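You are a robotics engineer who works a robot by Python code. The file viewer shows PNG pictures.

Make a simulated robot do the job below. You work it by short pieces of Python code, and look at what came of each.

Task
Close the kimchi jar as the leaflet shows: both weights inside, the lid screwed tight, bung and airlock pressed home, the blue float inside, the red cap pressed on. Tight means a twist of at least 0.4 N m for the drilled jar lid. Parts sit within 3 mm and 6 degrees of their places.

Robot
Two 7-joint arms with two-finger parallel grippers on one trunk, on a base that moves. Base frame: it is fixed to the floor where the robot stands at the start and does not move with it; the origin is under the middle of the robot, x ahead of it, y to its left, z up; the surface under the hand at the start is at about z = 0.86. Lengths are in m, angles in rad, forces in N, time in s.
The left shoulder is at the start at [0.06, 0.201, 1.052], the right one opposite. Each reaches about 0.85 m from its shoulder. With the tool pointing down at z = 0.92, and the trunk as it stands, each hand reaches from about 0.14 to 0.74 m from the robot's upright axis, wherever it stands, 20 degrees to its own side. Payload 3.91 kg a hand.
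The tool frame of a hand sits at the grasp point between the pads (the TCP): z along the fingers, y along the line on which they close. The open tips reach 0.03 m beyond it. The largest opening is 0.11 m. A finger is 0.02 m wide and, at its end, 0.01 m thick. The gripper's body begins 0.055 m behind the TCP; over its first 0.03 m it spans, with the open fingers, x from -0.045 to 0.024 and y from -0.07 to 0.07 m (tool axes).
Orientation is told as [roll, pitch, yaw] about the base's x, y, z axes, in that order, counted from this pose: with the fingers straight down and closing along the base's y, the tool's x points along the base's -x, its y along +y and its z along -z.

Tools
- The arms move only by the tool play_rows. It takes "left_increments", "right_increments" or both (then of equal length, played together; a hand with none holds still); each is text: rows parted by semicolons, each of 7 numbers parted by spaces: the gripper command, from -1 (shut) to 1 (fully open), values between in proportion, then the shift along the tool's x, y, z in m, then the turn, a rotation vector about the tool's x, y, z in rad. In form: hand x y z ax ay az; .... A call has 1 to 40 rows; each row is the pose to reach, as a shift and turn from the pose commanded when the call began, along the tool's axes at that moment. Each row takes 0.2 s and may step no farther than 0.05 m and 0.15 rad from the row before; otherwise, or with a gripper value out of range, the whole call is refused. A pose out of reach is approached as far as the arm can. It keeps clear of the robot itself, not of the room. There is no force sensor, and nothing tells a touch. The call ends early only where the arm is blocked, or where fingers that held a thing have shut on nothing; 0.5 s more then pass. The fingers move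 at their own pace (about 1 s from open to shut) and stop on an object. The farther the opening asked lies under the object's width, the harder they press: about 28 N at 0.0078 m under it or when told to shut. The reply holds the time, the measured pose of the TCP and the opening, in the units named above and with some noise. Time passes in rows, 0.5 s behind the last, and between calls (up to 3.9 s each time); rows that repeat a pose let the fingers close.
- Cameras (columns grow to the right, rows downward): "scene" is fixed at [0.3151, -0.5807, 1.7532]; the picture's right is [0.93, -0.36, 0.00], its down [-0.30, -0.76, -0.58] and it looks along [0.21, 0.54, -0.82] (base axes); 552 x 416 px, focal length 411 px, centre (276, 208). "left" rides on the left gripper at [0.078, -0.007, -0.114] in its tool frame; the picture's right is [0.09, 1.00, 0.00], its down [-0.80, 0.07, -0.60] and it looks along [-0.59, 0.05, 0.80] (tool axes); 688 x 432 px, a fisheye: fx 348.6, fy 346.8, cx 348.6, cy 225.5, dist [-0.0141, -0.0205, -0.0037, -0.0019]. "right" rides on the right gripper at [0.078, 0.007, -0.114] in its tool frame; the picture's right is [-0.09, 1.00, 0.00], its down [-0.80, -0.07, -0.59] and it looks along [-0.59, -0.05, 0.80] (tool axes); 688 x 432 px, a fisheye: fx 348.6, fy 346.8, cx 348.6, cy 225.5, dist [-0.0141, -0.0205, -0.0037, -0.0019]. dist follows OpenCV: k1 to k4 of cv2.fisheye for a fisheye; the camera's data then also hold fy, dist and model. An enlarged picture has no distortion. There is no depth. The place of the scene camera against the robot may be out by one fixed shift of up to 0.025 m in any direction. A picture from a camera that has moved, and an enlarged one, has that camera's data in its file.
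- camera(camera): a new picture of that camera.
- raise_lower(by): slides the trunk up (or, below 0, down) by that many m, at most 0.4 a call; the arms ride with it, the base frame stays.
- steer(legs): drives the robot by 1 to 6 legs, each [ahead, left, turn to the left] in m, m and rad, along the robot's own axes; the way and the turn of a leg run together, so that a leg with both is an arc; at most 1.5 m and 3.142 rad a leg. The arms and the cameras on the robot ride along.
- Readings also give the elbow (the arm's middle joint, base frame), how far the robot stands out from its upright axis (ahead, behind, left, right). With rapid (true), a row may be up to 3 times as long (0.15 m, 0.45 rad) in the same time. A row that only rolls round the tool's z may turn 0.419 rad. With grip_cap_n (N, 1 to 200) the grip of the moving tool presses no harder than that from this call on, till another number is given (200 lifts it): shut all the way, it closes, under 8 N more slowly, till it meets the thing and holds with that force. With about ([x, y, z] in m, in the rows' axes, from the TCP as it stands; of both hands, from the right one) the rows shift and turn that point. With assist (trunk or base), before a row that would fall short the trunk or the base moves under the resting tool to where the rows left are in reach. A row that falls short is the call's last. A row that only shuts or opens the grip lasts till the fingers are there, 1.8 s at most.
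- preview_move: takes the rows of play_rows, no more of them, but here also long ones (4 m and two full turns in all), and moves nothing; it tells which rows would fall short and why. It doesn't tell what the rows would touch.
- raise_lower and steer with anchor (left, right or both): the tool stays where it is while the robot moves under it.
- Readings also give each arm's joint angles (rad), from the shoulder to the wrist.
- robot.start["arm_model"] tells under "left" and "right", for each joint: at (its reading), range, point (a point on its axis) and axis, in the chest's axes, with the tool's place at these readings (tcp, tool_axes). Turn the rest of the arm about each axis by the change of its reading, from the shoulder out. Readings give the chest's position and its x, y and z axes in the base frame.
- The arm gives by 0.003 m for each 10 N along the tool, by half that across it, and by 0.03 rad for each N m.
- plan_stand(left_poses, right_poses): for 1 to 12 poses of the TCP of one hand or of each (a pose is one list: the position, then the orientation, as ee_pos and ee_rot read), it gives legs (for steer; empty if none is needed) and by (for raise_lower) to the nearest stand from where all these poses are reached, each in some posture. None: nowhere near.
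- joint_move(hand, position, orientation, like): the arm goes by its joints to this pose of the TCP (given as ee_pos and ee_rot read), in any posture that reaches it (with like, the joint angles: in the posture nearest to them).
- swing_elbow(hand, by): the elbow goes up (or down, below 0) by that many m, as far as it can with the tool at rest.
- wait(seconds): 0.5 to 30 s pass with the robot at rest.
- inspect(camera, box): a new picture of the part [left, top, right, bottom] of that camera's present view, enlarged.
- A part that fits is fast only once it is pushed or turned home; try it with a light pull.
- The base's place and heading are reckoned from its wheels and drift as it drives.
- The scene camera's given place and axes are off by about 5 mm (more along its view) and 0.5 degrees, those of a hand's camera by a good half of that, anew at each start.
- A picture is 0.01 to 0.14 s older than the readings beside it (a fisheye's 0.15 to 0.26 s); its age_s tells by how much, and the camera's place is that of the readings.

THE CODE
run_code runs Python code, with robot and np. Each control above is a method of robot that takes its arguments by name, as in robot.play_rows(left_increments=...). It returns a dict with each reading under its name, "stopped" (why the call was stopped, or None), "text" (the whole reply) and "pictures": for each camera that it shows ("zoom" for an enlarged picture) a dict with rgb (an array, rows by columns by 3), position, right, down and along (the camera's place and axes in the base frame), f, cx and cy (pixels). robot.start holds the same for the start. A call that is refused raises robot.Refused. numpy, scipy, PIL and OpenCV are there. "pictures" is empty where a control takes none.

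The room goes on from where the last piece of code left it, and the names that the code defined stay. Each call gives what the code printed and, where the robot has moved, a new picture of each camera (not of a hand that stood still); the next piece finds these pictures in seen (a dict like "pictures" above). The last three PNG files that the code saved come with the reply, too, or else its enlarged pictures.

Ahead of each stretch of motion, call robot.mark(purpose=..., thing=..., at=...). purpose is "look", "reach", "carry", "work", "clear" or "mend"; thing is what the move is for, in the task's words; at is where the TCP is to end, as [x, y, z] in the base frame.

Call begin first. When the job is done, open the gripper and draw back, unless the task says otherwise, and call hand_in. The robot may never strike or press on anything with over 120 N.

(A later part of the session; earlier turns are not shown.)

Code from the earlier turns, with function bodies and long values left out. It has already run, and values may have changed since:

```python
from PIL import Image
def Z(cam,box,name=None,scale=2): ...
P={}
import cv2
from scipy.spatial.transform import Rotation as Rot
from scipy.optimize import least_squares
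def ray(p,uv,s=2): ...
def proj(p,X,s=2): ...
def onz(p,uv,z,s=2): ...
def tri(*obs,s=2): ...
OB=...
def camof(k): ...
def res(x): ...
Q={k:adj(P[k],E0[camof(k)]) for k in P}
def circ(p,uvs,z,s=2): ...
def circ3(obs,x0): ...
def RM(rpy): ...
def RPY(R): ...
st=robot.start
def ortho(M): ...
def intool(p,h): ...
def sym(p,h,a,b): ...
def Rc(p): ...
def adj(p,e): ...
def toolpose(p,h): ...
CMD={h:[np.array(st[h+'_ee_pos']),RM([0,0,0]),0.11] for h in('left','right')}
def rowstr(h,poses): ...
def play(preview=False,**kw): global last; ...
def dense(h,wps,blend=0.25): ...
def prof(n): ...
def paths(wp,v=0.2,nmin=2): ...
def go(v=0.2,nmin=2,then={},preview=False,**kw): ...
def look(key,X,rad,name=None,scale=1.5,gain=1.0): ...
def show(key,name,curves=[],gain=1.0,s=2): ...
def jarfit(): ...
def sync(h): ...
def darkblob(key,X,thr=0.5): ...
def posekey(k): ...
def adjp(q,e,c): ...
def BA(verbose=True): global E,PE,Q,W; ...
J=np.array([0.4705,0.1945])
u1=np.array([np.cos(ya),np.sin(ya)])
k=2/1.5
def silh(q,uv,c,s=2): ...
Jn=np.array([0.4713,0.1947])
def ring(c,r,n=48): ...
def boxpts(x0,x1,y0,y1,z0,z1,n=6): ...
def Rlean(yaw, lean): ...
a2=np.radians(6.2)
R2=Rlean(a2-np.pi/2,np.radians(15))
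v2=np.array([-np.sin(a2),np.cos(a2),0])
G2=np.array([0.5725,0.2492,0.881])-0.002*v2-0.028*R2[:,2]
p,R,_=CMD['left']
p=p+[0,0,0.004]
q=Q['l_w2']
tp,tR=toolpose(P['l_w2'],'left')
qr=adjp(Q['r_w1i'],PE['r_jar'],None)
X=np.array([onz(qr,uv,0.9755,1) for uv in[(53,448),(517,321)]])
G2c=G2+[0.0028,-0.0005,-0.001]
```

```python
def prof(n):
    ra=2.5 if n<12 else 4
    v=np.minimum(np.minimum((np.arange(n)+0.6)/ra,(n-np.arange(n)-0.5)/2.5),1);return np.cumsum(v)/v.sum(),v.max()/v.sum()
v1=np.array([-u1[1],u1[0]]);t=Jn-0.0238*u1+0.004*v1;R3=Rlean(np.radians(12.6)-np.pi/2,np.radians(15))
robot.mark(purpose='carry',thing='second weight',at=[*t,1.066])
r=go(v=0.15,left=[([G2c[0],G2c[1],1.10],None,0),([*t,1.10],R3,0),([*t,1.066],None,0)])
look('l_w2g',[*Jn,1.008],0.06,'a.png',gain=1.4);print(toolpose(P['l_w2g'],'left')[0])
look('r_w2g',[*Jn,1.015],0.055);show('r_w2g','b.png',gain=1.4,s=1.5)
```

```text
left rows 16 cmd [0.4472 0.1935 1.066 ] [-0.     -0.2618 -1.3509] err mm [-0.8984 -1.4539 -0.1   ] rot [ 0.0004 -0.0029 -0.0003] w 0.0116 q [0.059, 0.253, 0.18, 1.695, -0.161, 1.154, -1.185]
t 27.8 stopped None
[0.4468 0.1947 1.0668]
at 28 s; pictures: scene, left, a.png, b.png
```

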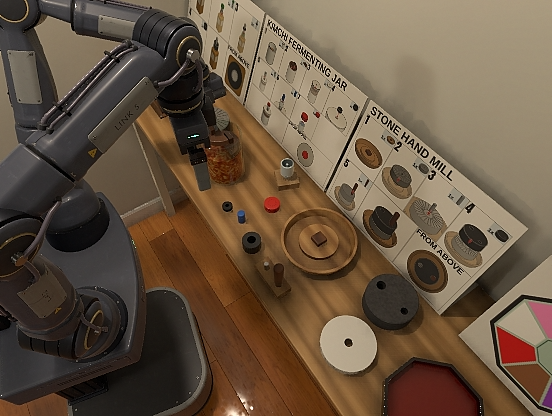

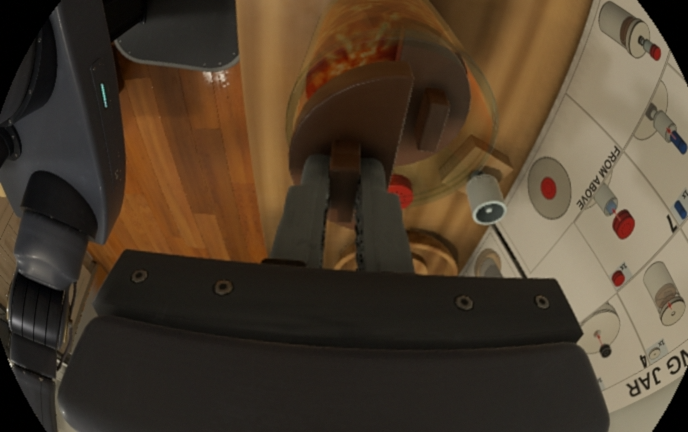

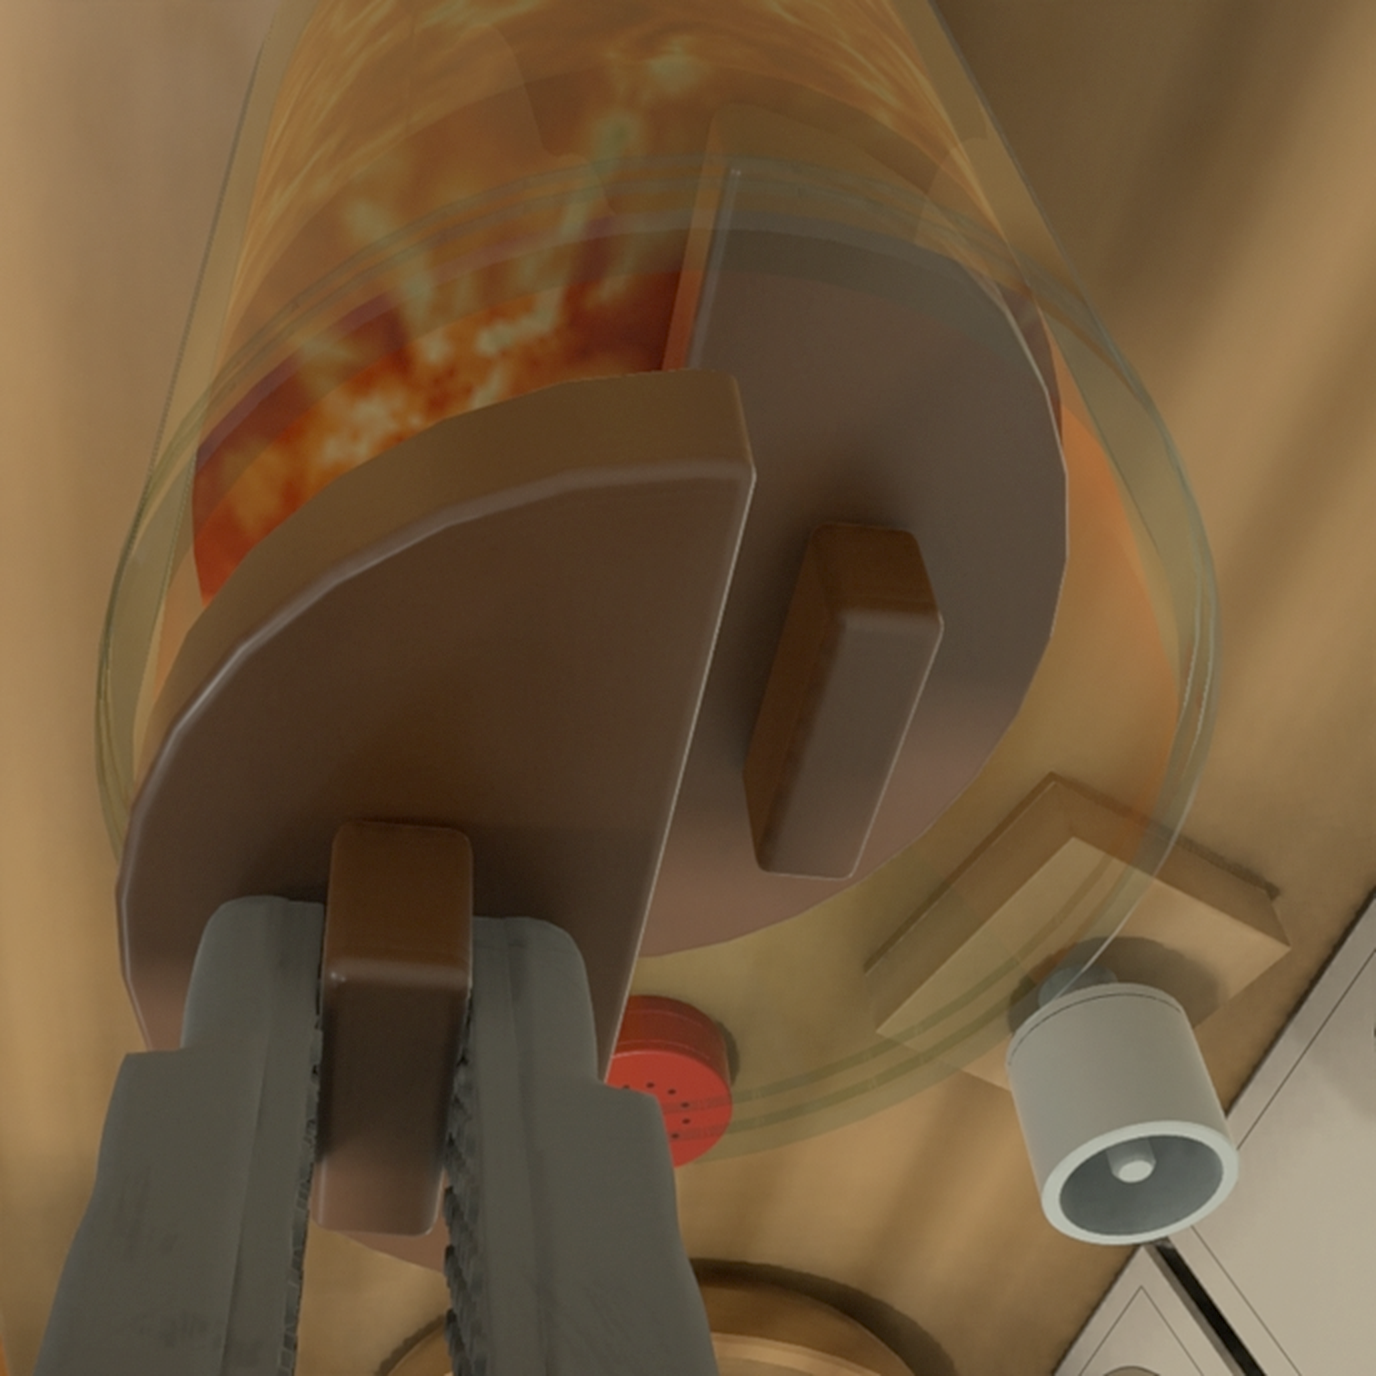

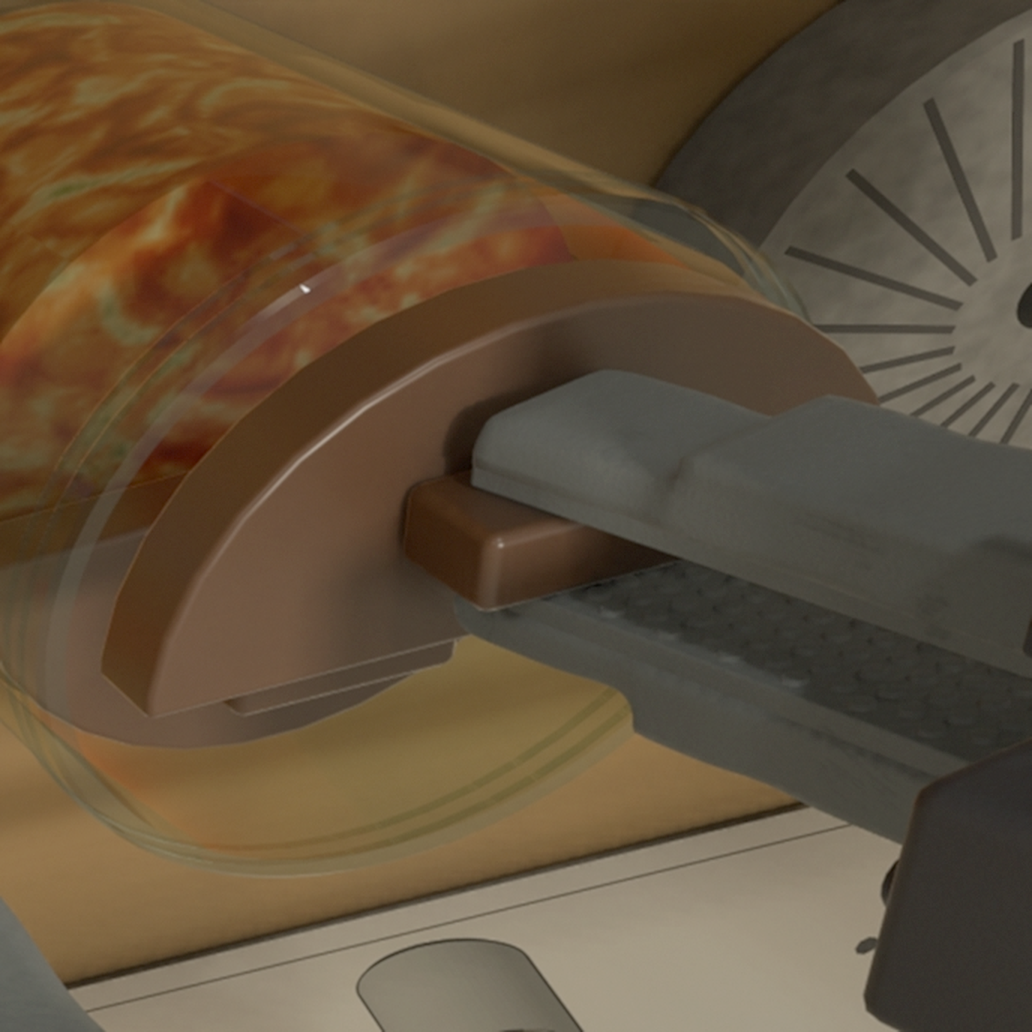

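```python
OB['pin'].append(('l_w2g',(1135,1169)));OB['g2'].append(('l_w2g',(615,131)));OB['blk'].append(('l_w2g',(876,1031)))
OB['i1']=[('l_w2g',(729,165)),('r_w1i',(1034,642))]
OB['i2']=[('l_w2g',(853,877)),('r_w1i',(484,1104))]
OB['jA']=[('l_w2g',(435,1234)),('r_w2g',(483*k,610*k))]
OB['jB']=[('l_w2g',(314,1228)),('r_w2g',(494*k,538*k))]
BA(False);print(E,PE['l_w2g'],[(n,W[n]) for n in('i1','i2','jA','jB','pin','blk')])
q=Q['l_w2g'];zt=(W['jA'][2]+W['jB'][2])/2-0.0195
c=onz(q,(757,466),zt);c2=onz(q,(607,1080),zt);d=onz(Q['r_w2g'],(148,716),zt,1.5);print(zt,c,d,[((X[:2]-Jn)@u1,(X[:2]-Jn)@v1) for X in(c,c2,d,W['i1'])])
print('w2',circ(q,[(575,473),(450,513),(335,578),(240,650),(172,733),(132,815),(119,895),(124,975)],zt),circ(Q['r_w2g'],[(190,583),(245,515),(325,435),(430,362),(545,315),(660,293),(750,298),(840,352)],zt,1.5))
print('w1',circ(q,[(955,262),(1045,380),(1067,470),(1066,560),(1050,640),(1015,718),(915,838),(790,918),(660,955)],W['i1'][2]))
print('rim',circ(q,[(96,720),(108,830),(1222,650),(1185,825),(1085,970),(900,1100),(720,1160)],1.0086),circ(q,[(690,271),(450,320),(300,425),(900,298)],1.009))
```

```text
{'scene': array([ 0.0112, -0.0085, -0.0105,  0.0065, -0.0018, -0.0052]), 'left': array([ 0.0028,  0.0007,  0.0048,  0.0027, -0.0031, -0.0036]), 'right': array([-0.0003, -0.0013, -0.0001,  0.0017, -0.0007,  0.004 ])} [-0.0003 -0.0009 -0.0011  0.001   0.0013 -0.0016] [('i1', array([0.4618, 0.2422, 0.9751])), ('i2', array([0.5033, 0.185 , 0.9948])), ('jA', array([0.4567, 0.1738, 1.0526])), ('jB', array([0.4457, 0.1713, 1.053 ])), ('pin', array([0.6225, 0.0973, 0.9327])), ('blk', array([0.5884, 0.0728, 0.8815]))]
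1.0333014762050583 [0.4586 0.2415 1.0333] [0.48   0.1447 1.0333] [(np.float64(-0.0022510615157339034), np.float64(0.04845071806333842)), (np.float64(-0.0019262265458274877), np.float64(-0.014426419554230905)), (np.float64(-0.0023430632975912397), np.float64(-0.05067881077260961)), (np.float64(0.0009896643243196702), np.float64(0.048475326125934366))]
w2 (array([0.4717, 0.1932, 0.0503]), np.float64(0.000373865386848235)) (array([0.4715, 0.1939, 0.0502]), np.float64(0.0005100688485995333))
w1 (array([0.471 , 0.1945, 0.0496]), np.float64(0.00033898731197819915))
rim (array([0.4714, 0.1951, 0.0558]), np.float64(0.0003405623748752168)) (array([0.4714, 0.1963, 0.0508]), np.float64(0.0002893205827747894))
at 28 s; pictures: none, as the robot has not moved
```

```python
t=CMD['left'][0][:2]+0.0006*u1+0.0011*v1
robot.mark(purpose='carry',thing='second weight',at=[*t,1.007])
r=go(v=0.05,left=[([*t,1.059],None,0),([*t,1.007],None,0)])
look('r_w2h',[*Jn,0.985],0.055);show('r_w2h','b.png',gain=1.4,s=1.5)
```

```text
left rows 9 cmd [0.4475 0.1947 1.007 ] [-0.     -0.2618 -1.3509] err mm [-1.5461 -0.9577  1.5   ] rot [ 0.0004 -0.0029 -0.0003] w 0.0116 q [0.096, 0.321, 0.157, 1.794, -0.178, 0.983, -1.215]
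t 29.9 stopped None
at 30 s; pictures: scene, left, b.png
```

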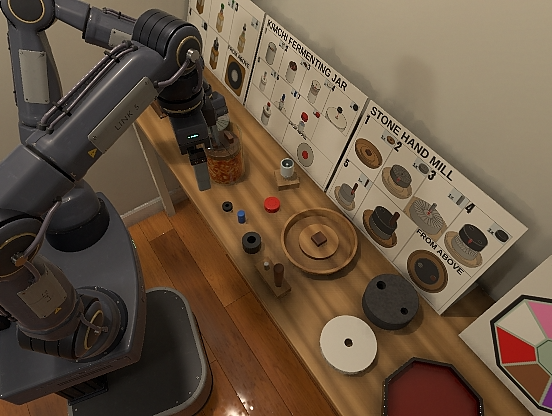

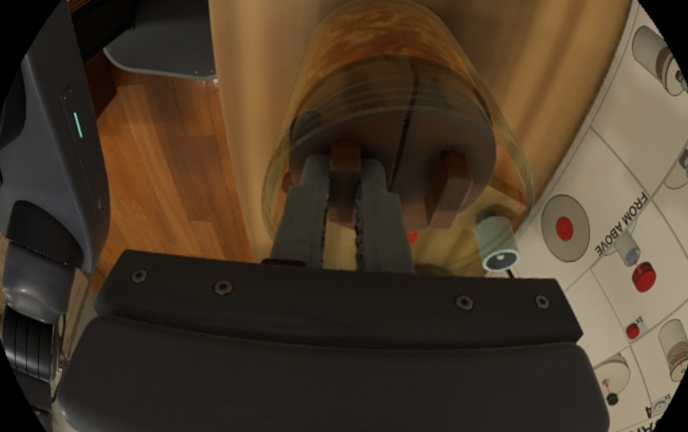

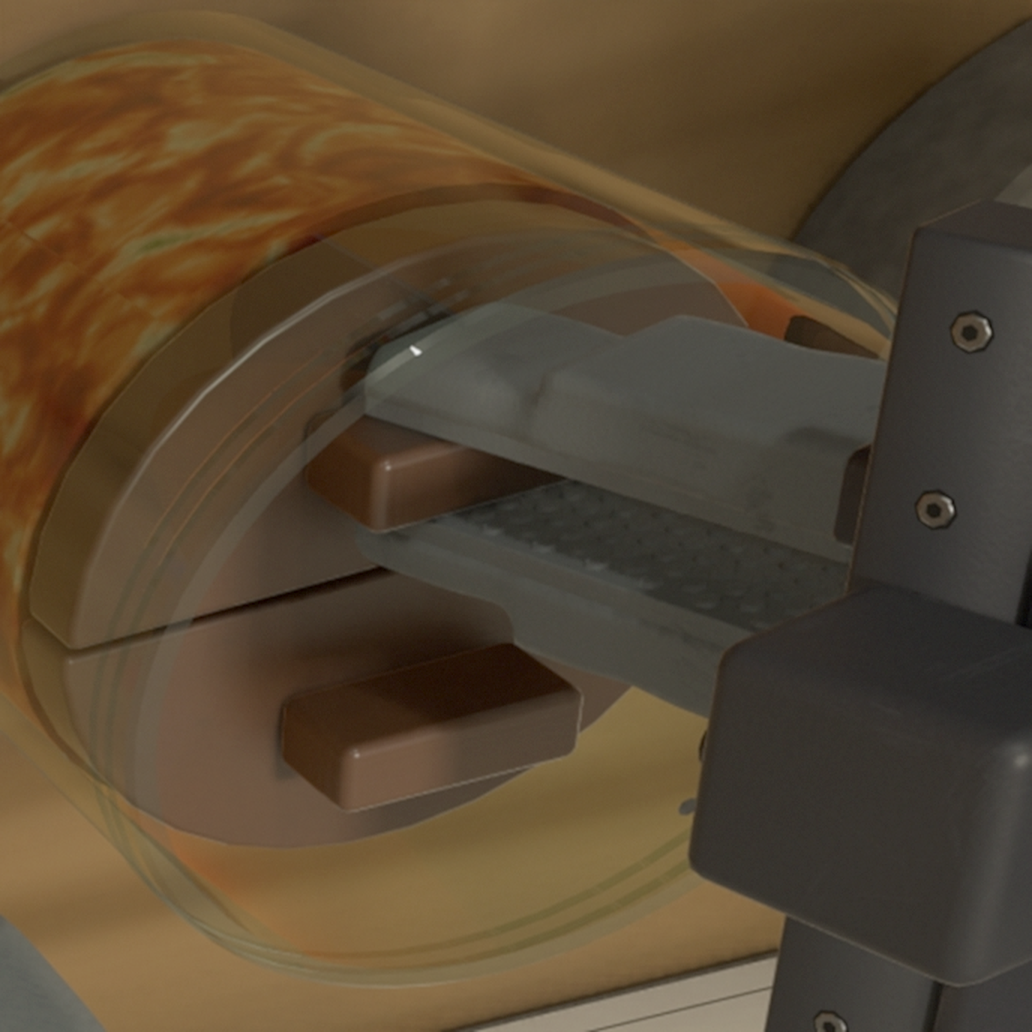

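```python
q=Q['s_lid'];zl=W['lid'][2];print(W['lid'])
L=circ(q,[(510,150),(263,390),(817,460),(560,707),(350,204),(723,240),(750,628),(345,605)],zl)[0];print('top',L)
for z in(0.859,0.861,0.863):print(z,circ(q,[(253,420),(275,535),(335,632),(440,708),(550,729),(640,715),(700,683)],z))
def pol(X): d=X[:2]-L[:2];return round(float(np.linalg.norm(d)),3),round(float(np.degrees(np.arctan2(d[1],d[0]))))
print('stone',[pol(onz(q,uv,0.861)) for uv in[(672,60),(700,145),(760,218),(850,277),(960,299),(1100,253)]])
print('tray',[pol(onz(q,uv,0.895)) for uv in[(893,775),(1000,690),(1104,610)]],pol(onz(q,(870,803),0.861)))
sc=adjp(adj(st['pictures']['scene'],E['scene']),PE['s_jar'],None);rf=adjp(adj(P['r_f'],E['right']),PE['r_jar'],None)
print('peg',tri((rf,(433,582)),(sc,(558,536))),'traycorner',tri((q,(893,775)),(Q['r_lid'],(260,1025))))
print('wood',[pol(onz(rf,uv,0.89)) for uv in[(468,700),(490,630),(490,775)]])
def lidpose(h,c,az,gap,w=0.07,lean=np.radians(15),Rl=0.061):
    a=az if h=='left' else az+np.pi
    R=Rlean(a-np.pi,lean);d=np.array([np.cos(a),np.sin(a),0])
    return (np.array(c)+(np.sqrt(Rl**2-w*w/4)+gap)*d-R@[-0.0095,0,0.028],R,w)
az=np.radians(100)
pl={h:[[*x[0],*RPY(x[1])] for x in(lidpose(h,[*L[:2],0.87],az,0),lidpose(h,[*Jn,1.05],az,0))] for h in('left','right')}
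print(np.array(pl['left']),np.array(pl['right']))
print(robot.plan_stand(left_poses=pl['left'],right_poses=pl['right'])['text'])
```

```text
[ 0.5735 -0.38    0.879 ]
top [ 0.5736 -0.3799  0.0608]
0.859 (array([ 0.5733, -0.3802,  0.0605]), np.float64(0.00031093856266548037))
0.861 (array([ 0.5727, -0.3806,  0.0604]), np.float64(0.0003102534876848542))
0.863 (array([ 0.5722, -0.3811,  0.0603]), np.float64(0.0003095684127413234))
stone [(0.1, 43), (0.084, 34), (0.078, 20), (0.087, 5), (0.107, -3), (0.143, -3)]
tray [(0.1, -72), (0.107, -56), (0.121, -43)] (0.1, -70)
peg (array([ 0.4828, -0.1979,  0.9585]), [np.float64(0.4), np.float64(0.4)]) traycorner (array([ 0.6078, -0.474 ,  0.8824]), [np.float64(0.1), np.float64(0.1)])
wood [(0.165, 82), (0.188, 98), (0.184, 63)]
[[ 0.5621 -0.3145  0.8946  0.     -0.2618 -1.3963]
 [ 0.4598  0.2601  1.0746  0.     -0.2618 -1.3963]] [[ 0.5852 -0.4453  0.8946  0.     -0.2618  1.7453]
 [ 0.4828  0.1293  1.0746  0.     -0.2618  1.7453]]
legs: [[0.15, -0.075, 0.0]]
by: 0.0
at 30 s; pictures: scene
```

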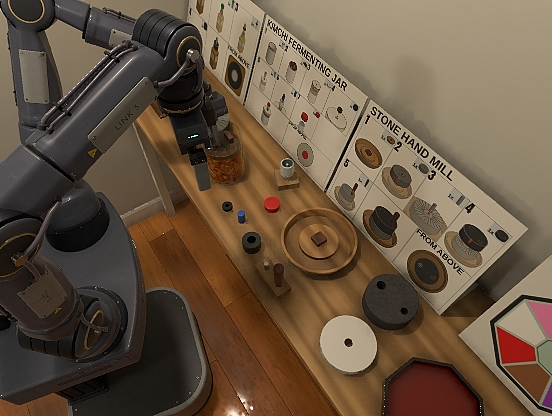

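```python
lc=adj(robot.camera(camera='left')['pictures']['left'],E['left'])
print('led',tri((lc,(156,254)),(Q['r_hand'],(175,650))))
print('chest corner',[onz(Q['r_hand'],(622,375),z) for z in(0.8,0.85,0.9)],'base corner',onz(Q['r_hand'],(165,820),0.25))
print('leg',onz(Q['r_hand'],(460,860),0.0),onz(rf,(110,428),0))
AM=st['arm_model']
def fk(h,q,base=(0,0,0),zc=1.0517):
    m=AM[h];R=np.eye(3);t=np.zeros(3);pts=[]
    for i in range(7):
        p=np.array(m['point'][i]);a=np.array(m['axis'][i]);Ri=Rot.from_rotvec(a/np.linalg.norm(a)*(q[i]-m['at'][i])).as_matrix()
        pts.append(R@p+t);t=R@(p-Ri@p)+t;R=R@Ri
    B=Rot.from_rotvec([0,0,base[2]]).as_matrix();o=np.array([base[0]+.0015,base[1]+.0006,zc])
    return B@(R@m['tcp']+t)+o,B@R@np.array(m['tool_axes']).T,np.array(pts)@B.T+o
def ik(h,p,R,q0,base=(0,0,0),zc=1.0517):
    rg=np.array(AM[h]['range'])
    def f(q):
        a,b,_=fk(h,q,base,zc);return np.r_[(a-p)*100,Rot.from_matrix(ortho(b)@R.T).as_rotvec()*30,(q-q0)*0.3]
    s=least_squares(f,np.clip(q0,rg[:,0]+.06,rg[:,1]-.06),bounds=(rg[:,0]+.05,rg[:,1]-.05))
    return s.x,np.linalg.norm(s.fun[:3])*10
for base in[(0.06,-0.11,0),(0.11,-0.10,0),(0.11,-0.10,0.15)]:
    print(base)
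    for h in('left','right'):
        q0=np.array(last[h+'_joint angles'])
        for c in([*L[:2],0.87],[*Jn,1.04]):
            p,R,_=lidpose(h,c,az,0);q0,e=ik(h,p,R,q0,base);print(h,q0.round(2),round(e,1),fk(h,q0,base)[2][3])
```

```text
led (array([0.1804, 0.0604, 0.8445]), [np.float64(0.3), np.float64(0.3)])
chest corner [array([0.1001, 0.2795, 0.8   ]), array([0.1169, 0.2487, 0.85  ]), array([0.1338, 0.2179, 0.9   ])] base corner [0.1975 0.2118 0.25  ]
leg [0.2661 0.7402 0.    ] [ 0.643  -0.9139  0.    ]
(0.06, -0.11, 0)
left [-0.64  1.21  0.07  1.06 -0.21  0.9  -0.6 ] 0.1 [ 0.3741 -0.0453  1.228 ]
left [ 0.08  0.16 -0.36  1.62 -0.01  1.3  -1.83] 0.1 [0.1739 0.21   1.3641]
right [ 0.36  0.74  0.05  1.33 -0.16  1.09 -1.98] 0.1 [ 0.3324 -0.4722  1.2599]
right [-0.82  1.    0.1   0.96 -0.11  1.29 -0.82] 0.1 [ 0.3146 -0.1776  1.294 ]
(0.11, -0.1, 0)
left [-0.72  1.15  0.05  1.24 -0.2   0.8  -0.52] 0.0 [ 0.4016 -0.0412  1.2526]
left [-0.11  0.01 -0.54  1.78 -0.06  1.27 -1.81] 0.1 [0.1735 0.2171 1.3697]
right [ 0.39  0.62  0.01  1.53 -0.13  1.01 -2.05] 0.1 [ 0.3511 -0.4657  1.2852]
right [-0.88  0.88  0.09  1.18 -0.09  1.18 -0.76] 0.1 [ 0.3363 -0.1864  1.323 ]
(0.11, -0.1, 0.15)
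left [-0.81  1.25  0.1   1.09 -0.21  0.88 -0.56] 0.1 [ 0.3845 -0.0395  1.2318]
left [-0.1   0.14 -0.36  1.71 -0.04  1.27 -1.79] 0.1 [0.1706 0.2241 1.368 ]
right [ 0.49  0.51 -0.11  1.62 -0.03  0.97 -2.17] 0.1 [ 0.3698 -0.4415  1.3017]
right [-0.84  0.77 -0.03  1.32 -0.04  1.12 -0.76] 0.1 [ 0.3423 -0.1855  1.3399]
at 30 s; pictures: none, as the robot has not moved
```

```python
p,R,_=CMD['left']
robot.mark(purpose='clear',thing='second weight',at=[p[0],p[1],1.09])
play(left=[(p,R,0.0165)])
r=go(v=0.15,left=[([p[0]+0.002,p[1],1.09],None,0.0165)])
look('r_w2i',[*Jn,0.985],0.055);show('r_w2i','a.png',gain=1.4,s=1.3)
robot.mark(purpose='reach',thing='drilled jar lid',at=[p[0]+0.11,p[1]-0.10,1.09])
before=last
last=r=robot.steer(legs=[[0.11,-0.10,0]]);print(r['text'])
```

```text
left rows 1 cmd [0.4475 0.1947 1.007 ] [-0.     -0.2618 -1.3509] err mm [-1.8461 -0.9577  1.3   ] rot [ 0.0004 -0.0029 -0.0003] w 0.0162 q [0.096, 0.321, 0.157, 1.794, -0.176, 0.981, -1.215]
t 30.6 stopped None
left rows 6 cmd [0.4495 0.1947 1.09  ] [-0.     -0.2618 -1.3509] err mm [0.2539 0.4423 1.    ] rot [ 0.0004 -0.0029 -0.0003] w 0.0163 q [0.047, 0.241, 0.187, 1.628, -0.155, 1.234, -1.18]
t 32.1 stopped None
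clock: 33.8
left_ee_pos: [0.559, 0.0954, 1.091]
left_ee_rot: [0.001, -0.262, -1.352]
left_gripper_width: 0.0163
left_joint angles: [0.049, 0.241, 0.187, 1.628, -0.155, 1.234, -1.18]
left_elbow: [0.2482, 0.2195, 1.3567]
right_ee_pos: [0.4763, -0.1749, 1.253]
right_ee_rot: [0.0, 0.0, 0.001]
right_gripper_width: 0.1101
right_joint angles: [-1.005, 0.283, -0.424, 1.262, -0.18, 1.813, 0.559]
right_elbow: [0.2171, -0.3358, 1.3838]
trunk travel left (down, up): [-0.496, 0.094]
robot x, y, heading: [0.1061, -0.0977, -0.001]
stands out: [0.506, 0.287, 0.387, 0.313]
chest position: [0.1096, -0.0989, 1.0527]
chest axes: [[1.0, -0.0005, -0.0017], [0.0005, 1.0, -0.0003], [0.0017, 0.0003, 1.0]]
at 34 s; pictures: scene, right, left, a.png
```

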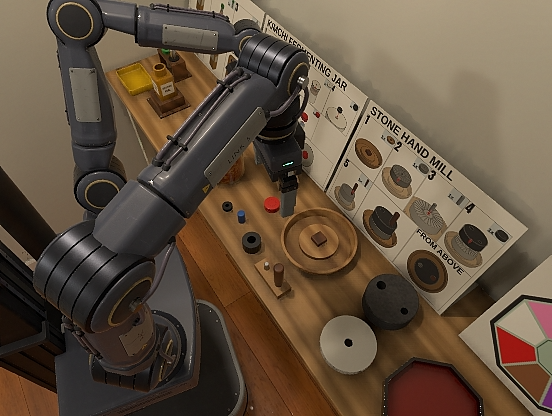

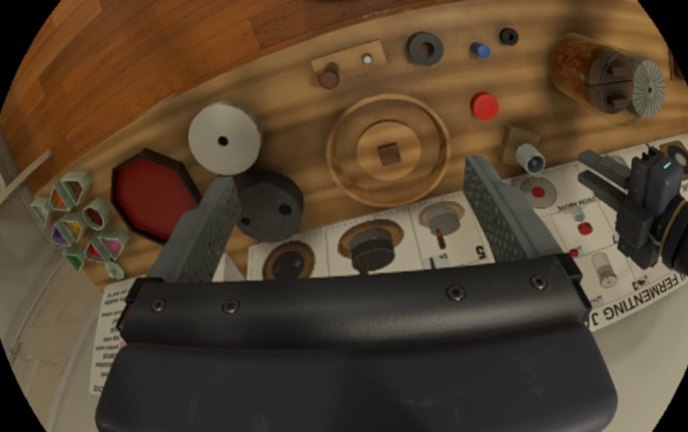

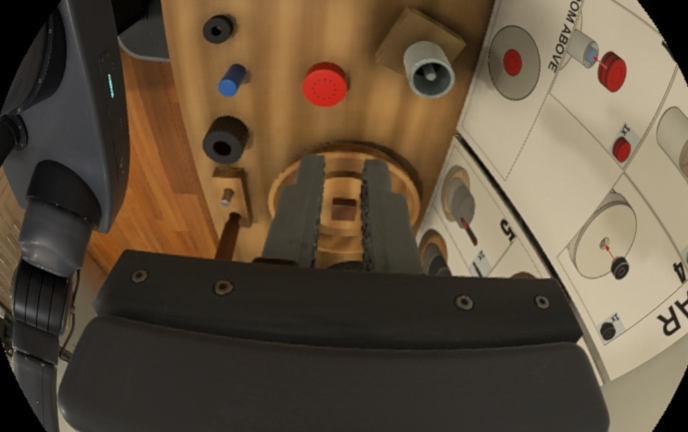

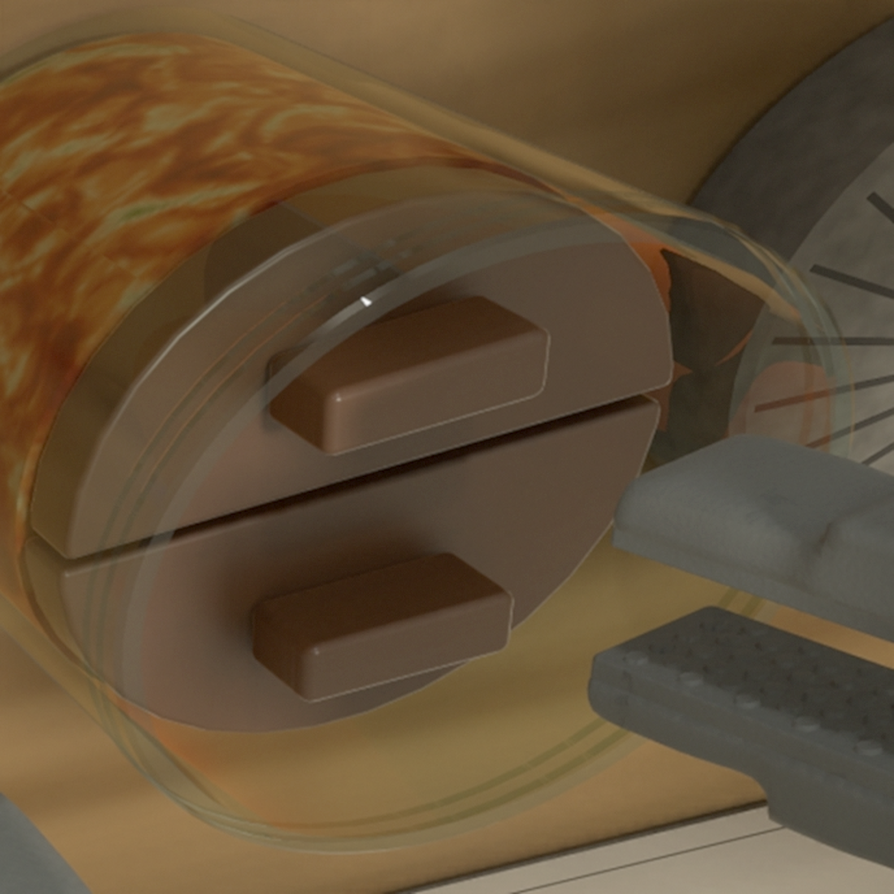

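```python
sh=np.array(last['chest position'])-np.array(before['chest position']);print(sh)
for h in CMD: CMD[h][0]=CMD[h][0]+sh*[1,1,0];print(h,np.array(last[h+'_ee_pos'])-CMD[h][0])
look('l_s1',[0.449,0.04,0.88],0.04);show('l_s1','a.png',[np.array([W['bung'],W['float']])],gain=1.8,s=1.5)
look('l_s2',[0.59,0.065,0.90],0.06);show('l_s2','b.png',[np.array([W['cap'],W['pin']])],gain=1.3,s=1.5)
look('r_lid2',W['lid'],0.065);show('r_lid2','c.png',[ring(W['lid'],0.0608,24),W['lid']],gain=1.2,s=1.3)
```

```text
[ 0.1092 -0.0991  0.0014]
left [ 0.0003 -0.0002  0.001 ]
right [-0.0024  0.0012 -0.0002]
at 34 s; pictures: a.png, b.png, c.png
```

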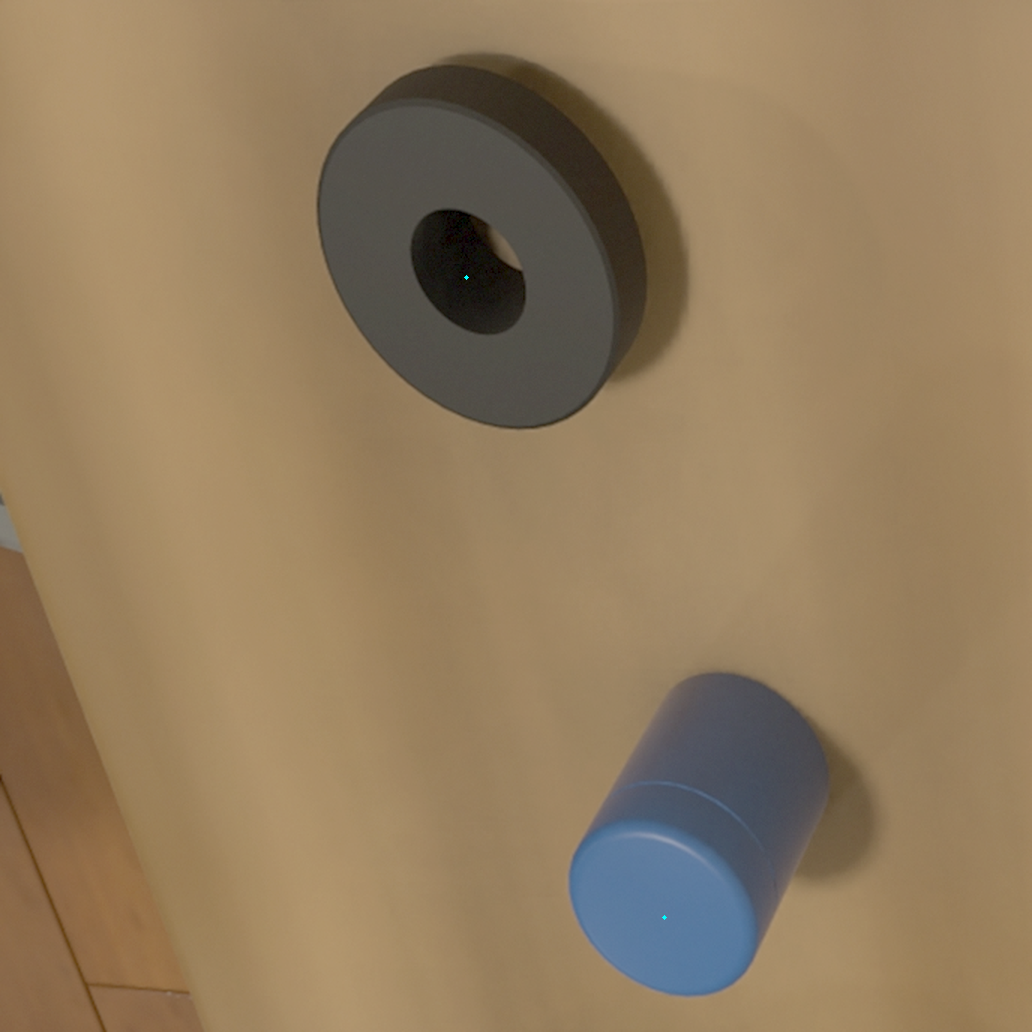

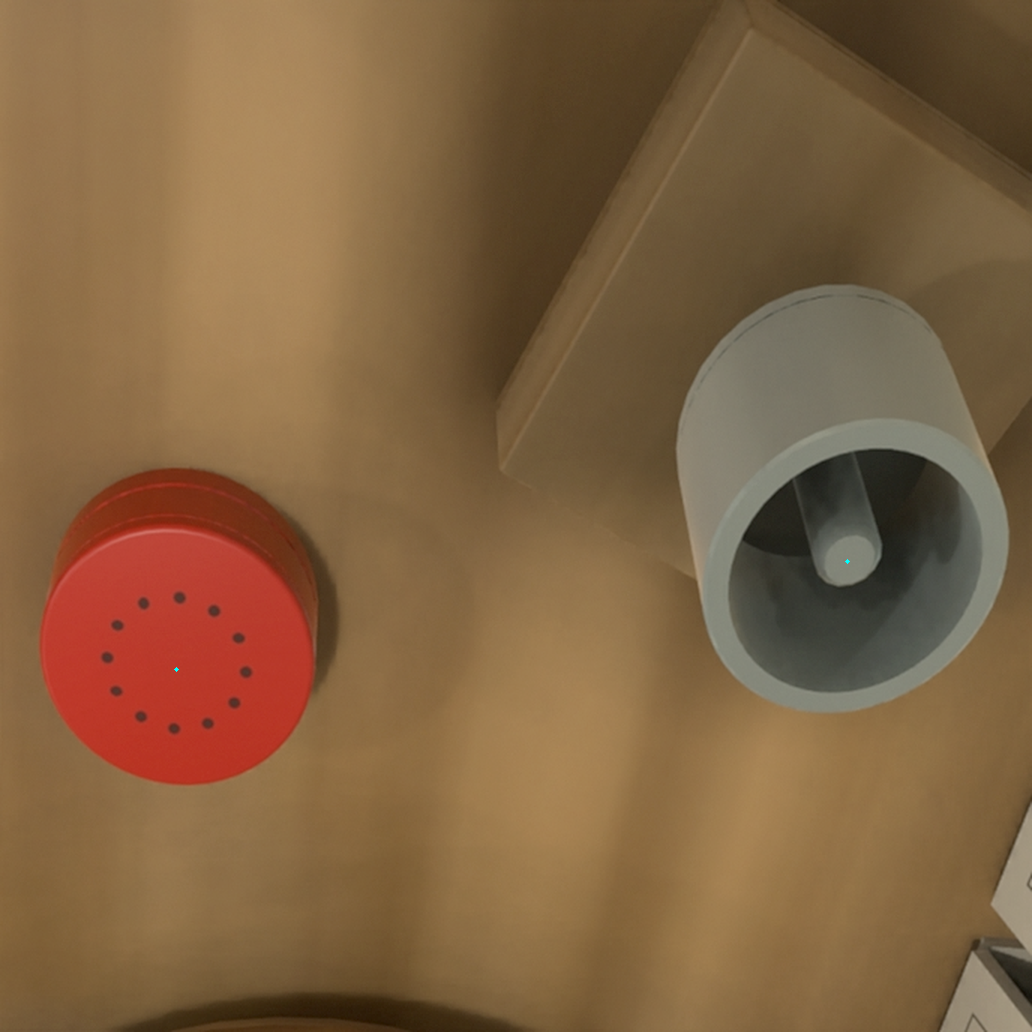

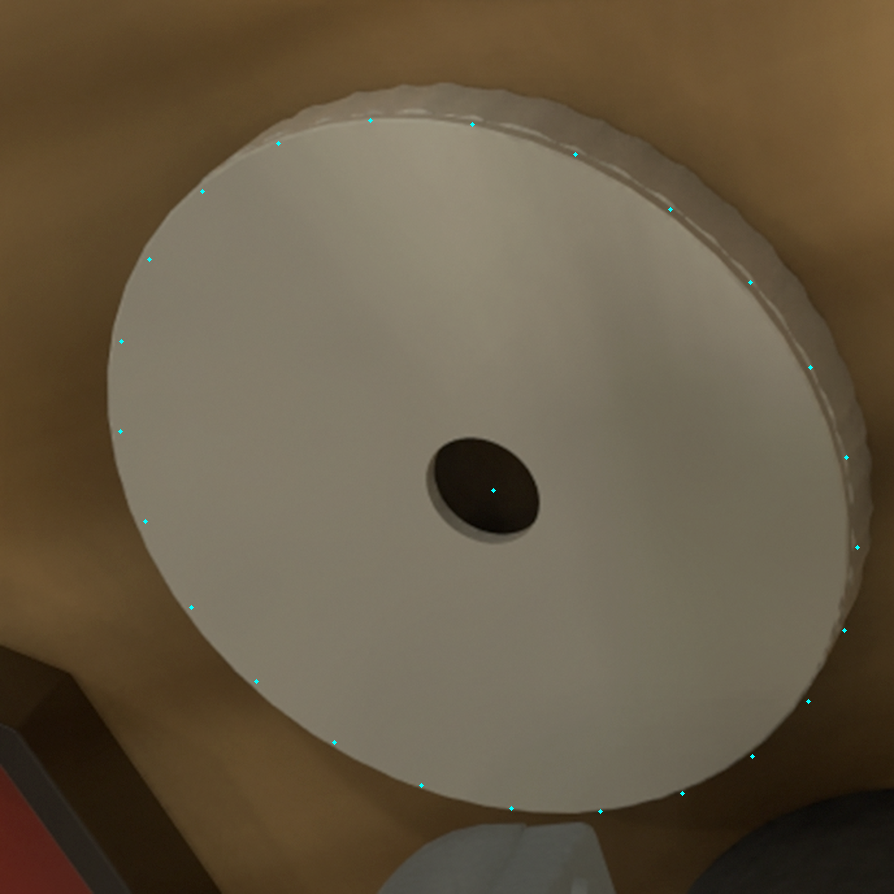

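```python
CMD['right'][0]=CMD['right'][0]+[-0.0015,0.0007,0]
Lc=np.array([0.5735,-0.3812])
wp={h:[lidpose(h,[*Lc,0.97],az,0.025),lidpose(h,[*Lc,0.90],az,0.008)] for h in('left','right')}
r=go(v=0.22,preview=True,**wp)
ps=paths({h:wp[h]+[lidpose(h,[*Lc,0.87],az,-0.004),lidpose(h,[*Lc,0.97],az,-0.004),lidpose(h,[0.55,-0.1,1.03],az,-0.004),lidpose(h,[*Jn,1.05],az,-0.004),lidpose(h,[*Jn,1.01],az,-0.004),lidpose(h,[*Jn,1.01],az-1.0,-0.004)] for h in wp},v=0.3)
print(len(ps['left']));r=play(preview=True,**ps)
```

```text
every row is in reach
33
every row is in reach
at 34 s; pictures: scene
```

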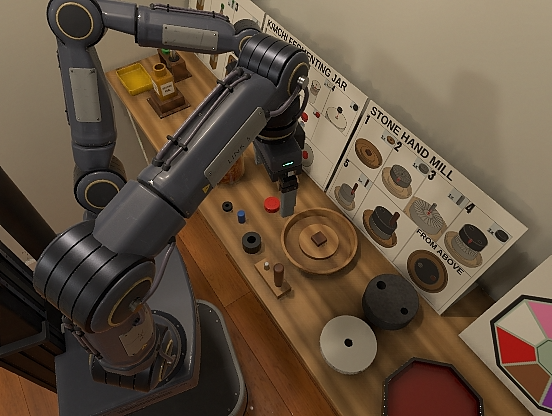

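```python
robot.mark(purpose='reach',thing='drilled jar lid',at=list(wp['left'][-1][0]))
r=go(v=0.21,**wp)
for h in('left','right'):
    key=h[0]+'_lid3';look(key,[*Lc,0.875],0.075);show(key,h+'.png',[ring([*Lc,0.879],0.0612,24),[*Lc,0.879]],gain=1.3,s=1.5);print(toolpose(P[key],h)[0]-CMD[h][0])
```

```text
left rows 19 cmd [ 0.5606 -0.3079  0.9246] [ 0.     -0.2618 -1.3963] err mm [-1.4835  0.5468 -0.7871] rot [0.0008 0.0001 0.0023] w 0.0683 q [-0.641, 1.089, 0.208, 1.253, -0.374, 0.871, -0.412]
right rows 19 cmd [ 0.5864 -0.4545  0.9246] [ 0.     -0.2618  1.7453] err mm [-1.5165  0.2532  1.4129] rot [ 0.0053 -0.0001 -0.0016] w 0.0701 q [0.101, 0.595, -0.414, 1.497, 0.145, 1.091, -2.253]
t 38.8 stopped None
[-0.0001  0.001  -0.0009]
[-0.0016 -0.0006  0.0001]
at 39 s; pictures: scene, right, left, left.png, right.png
```

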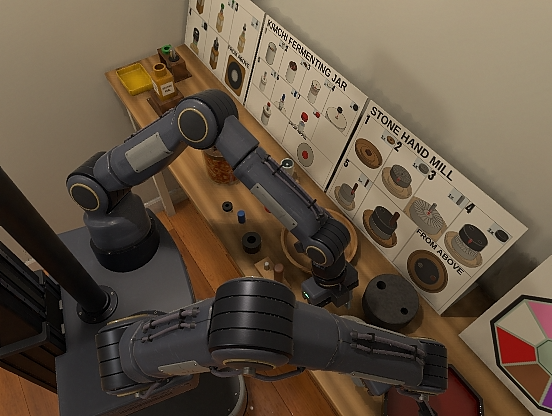

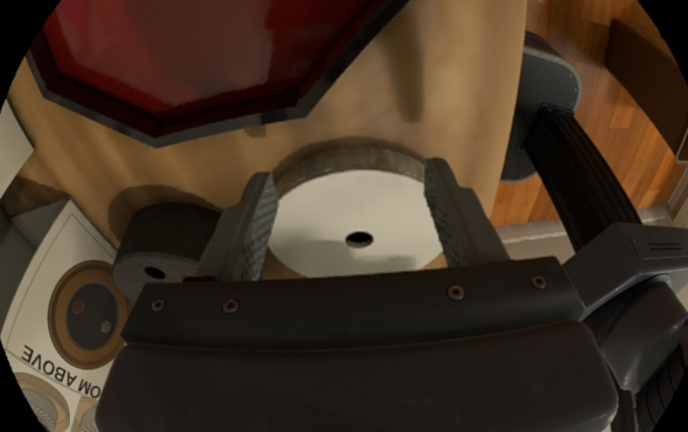

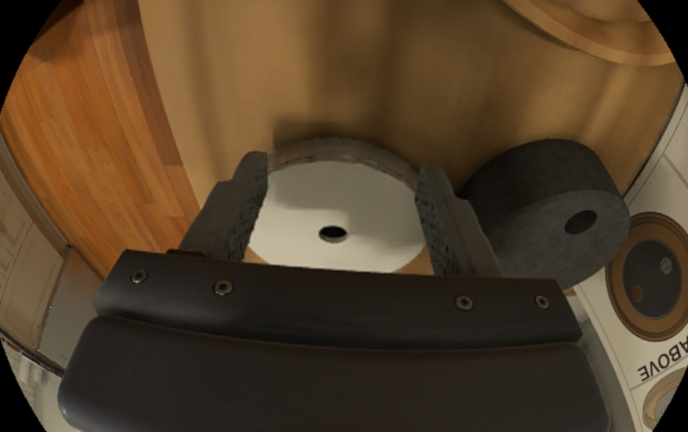

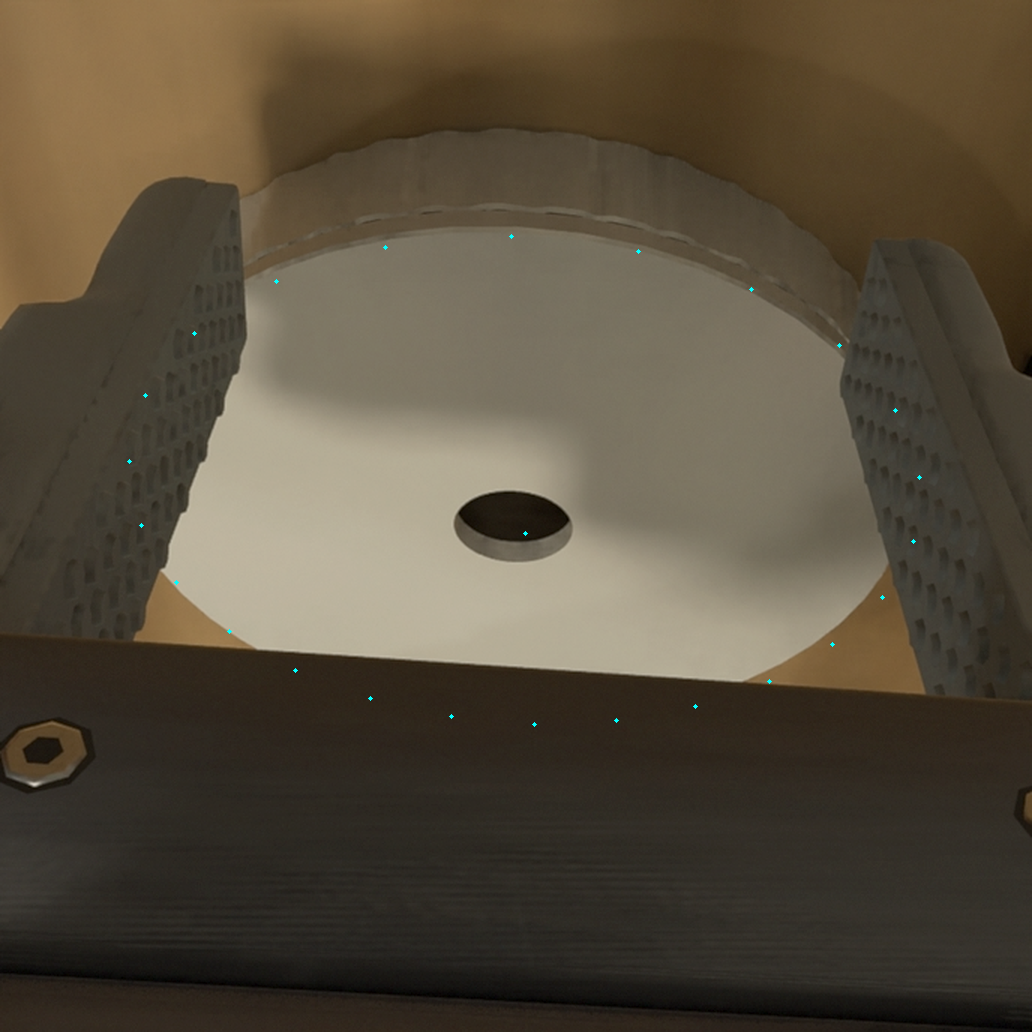

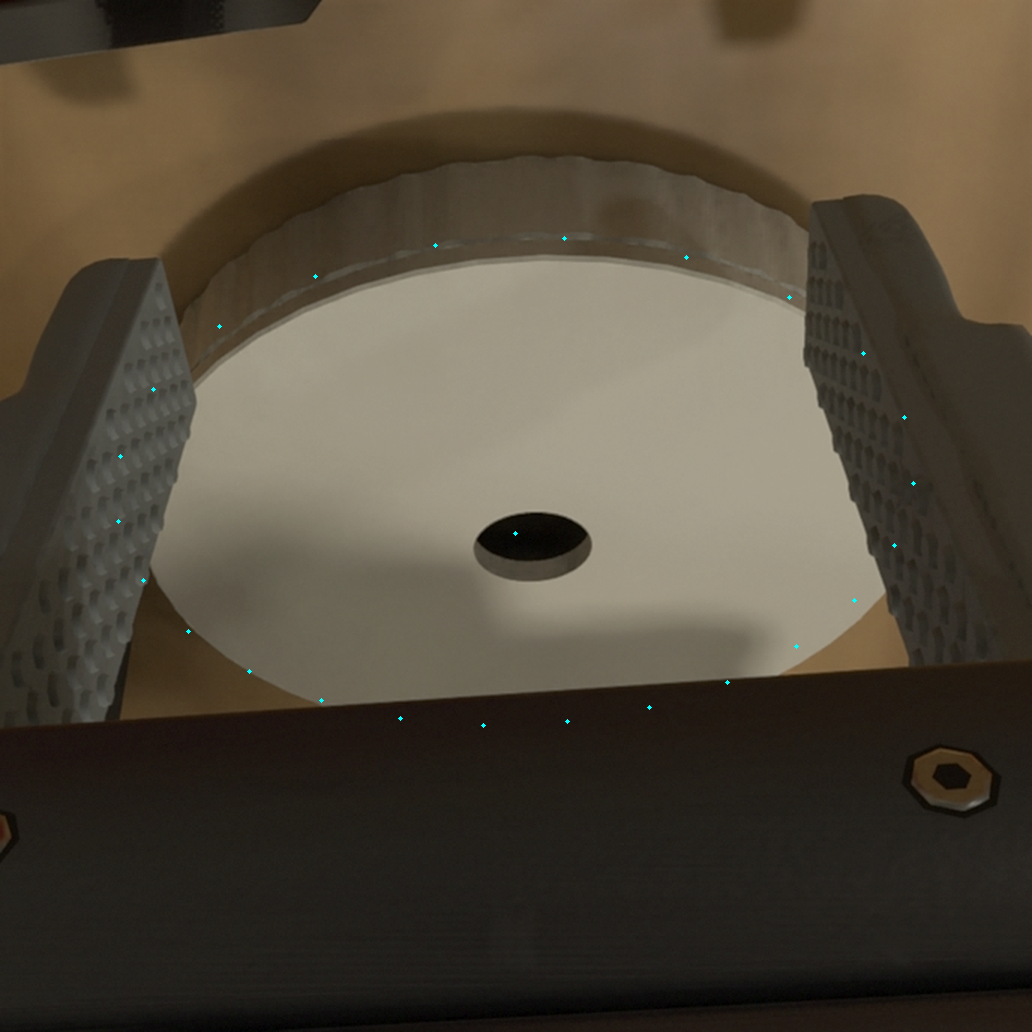

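```python
def edges(key,c,r,rng=0.002,n=120,amin=6,sign=0,mask=None,q=None,chan=None):
    q=Q[key] if q is None else q
    im=cv2.GaussianBlur(P[key]['rgb'].astype(np.float32),(0,0),0.8)
    g=im.mean(2) if chan is None else im@np.array(chan,np.float32)
    rs=np.linspace(r-rng,r+rng,81);out=[]
    for a in np.linspace(0,2*np.pi,n,endpoint=False):
        X=np.c_[c[0]+rs*np.cos(a),c[1]+rs*np.sin(a),np.full(81,c[2])];uv=proj(q,X,1)
        if uv.min()<2 or uv[:,0].max()>g.shape[1]-3 or uv[:,1].max()>g.shape[0]-3:continue
        if mask and not mask(a,uv[40]):continue
        v=cv2.remap(g,(uv[None,:,0]-.5).astype(np.float32),(uv[None,:,1]-.5).astype(np.float32),cv2.INTER_LINEAR)[0]
        step=np.linalg.norm(uv[-1]-uv[0])/80
        from scipy.ndimage import gaussian_filter1d
        d=gaussian_filter1d(v,max(0.7/step,1),order=1,mode='nearest')/step;d=np.abs(d) if sign==0 else d*sign;i=d.argmax()
        if 2<i<78 and d[i]>amin/3: out.append(uv[i]*2)
    return out
def rfit(obs,x0,fix={}):
    x0=np.array(x0,float)
    for i in fix:x0[i]=fix[i]
    free=[i for i in range(4) if i not in fix]
    rays=[ray(q,uv) for q,uvs in obs for uv in uvs];O=np.array([a for a,b in rays]);D=np.array([b for a,b in rays])
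    def f(y):
        c=x0.copy();c[free]=y;X=O+D*((c[2]-O[:,2])/D[:,2])[:,None];return np.linalg.norm(X[:,:2]-c[:2],axis=1)-c[3]
    s=least_squares(f,x0[free],loss='cauchy',f_scale=0.0005);s=least_squares(f,s.x,loss='cauchy',f_scale=0.0001,xtol=1e-12,ftol=1e-14,gtol=1e-15)
    c=x0.copy();c[free]=s.x;return c,int((abs(s.fun)<0.00025).sum()),len(s.fun)
print(tri((Q['l_lid3'],(513,526)),(Q['r_lid3'],(533,546)),s=1.5))
for key,uv in(('l_lid3',(513,526)),('r_lid3',(533,546))):
    c=onz(Q[key],uv,0.879,1.5);e=edges(key,c,0.0608,sign=-1,n=240)
    print(key,c,rfit([(Q[key],e)],[*c,0.061],{2:0.879}),rfit([(Q[key],edges(key,c,0.0095,sign=1))],[*c,0.0095],{2:0.879}))
print(circ(Q['l_lid3'],[(290,171),(400,137),(500,128),(590,137),(680,159),(770,202),(830,252)],0.861,1.5),circ(Q['r_lid3'],[(230,260),(300,213),(400,175),(500,157),(590,156),(700,177),(780,208)],0.861,1.5))
for key,uv,uc in(('l_lid3',(500,128),(513,526)),('r_lid3',(545,155),(533,546))):
    c=onz(Q[key],uc,0.879,1.5);print([(z,np.linalg.norm(onz(Q[key],uv,z,1.5)[:2]-c[:2]).round(4)) for z in(0.858,0.86,0.862)])
```

```text
(array([ 0.5708, -0.379 ,  0.8798]), [np.float64(0.4), np.float64(0.4)])
l_lid3 [ 0.5713 -0.38    0.879 ] (array([ 0.5713, -0.3799,  0.879 ,  0.0608]), 81, 137) (array([ 0.5715, -0.3805,  0.879 ,  0.0093]), 119, 120)
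r_lid3 [ 0.5703 -0.378   0.879 ] (array([ 0.5703, -0.3781,  0.879 ,  0.0615]), 92, 162) (array([ 0.5702, -0.3774,  0.879 ,  0.0094]), 120, 120)
(array([ 0.5712, -0.3787,  0.0609]), np.float64(0.00013894813221732721)) (array([ 0.5702, -0.3788,  0.0622]), np.float64(0.0001372379793920589))
[(0.858, np.float64(0.06)), (0.86, np.float64(0.0615)), (0.862, np.float64(0.063))]
[(0.858, np.float64(0.0606)), (0.86, np.float64(0.0622)), (0.862, np.float64(0.0638))]
at 39 s; pictures: none, as the robot has not moved
```

```python
Lc=np.array([0.5714,-0.3792])
wp={h:[lidpose(h,[*Lc,0.870],az,0.006),lidpose(h,[*Lc,0.870],az,0.002)] for h in('left','right')}
ps=paths(wp,v=0.06)
for h in ps: ps[h]+=[lidpose(h,[*Lc,0.870],az,g) for g in(0,-0.002,-0.0035,-0.004)]
robot.mark(purpose='reach',thing='drilled jar lid',at=list(ps['left'][-1][0]))
r=play(**ps)
ims=[]
for h in('left','right'):
    key=h[0]+'_lid4';P[key]=Z(h,[210,120,480,300]);Q[key]=adj(P[key],E[h]);ims.append(P[key]['rgb']);print(toolpose(P[key],h)[0]-CMD[h][0])
Image.fromarray((255*(np.hstack(ims)/255.)**0.75).astype(np.uint8)).save('a.png')
```

```text
left rows 10 cmd [ 0.5606 -0.3178  0.8946] [ 0.     -0.2618 -1.3963] err mm [-0.7673  3.0645 -0.0871] rot [0.008  0.0053 0.0012] w 0.0686 q [-0.644, 1.154, 0.195, 1.236, -0.384, 0.833, -0.407]
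right rows 10 cmd [ 0.5822 -0.4406  0.8946] [ 0.     -0.2618  1.7453] err mm [-0.4327 -4.1645  0.8129] rot [-0.0039 -0.0056 -0.0046] w 0.0704 q [0.11, 0.634, -0.398, 1.548, 0.15, 0.995, -2.251]
t 41.0 stopped None
[-0.0003  0.0048 -0.0002]
[-0.0005 -0.0044  0.0007]
at 41 s; pictures: scene, right, left, a.png
```

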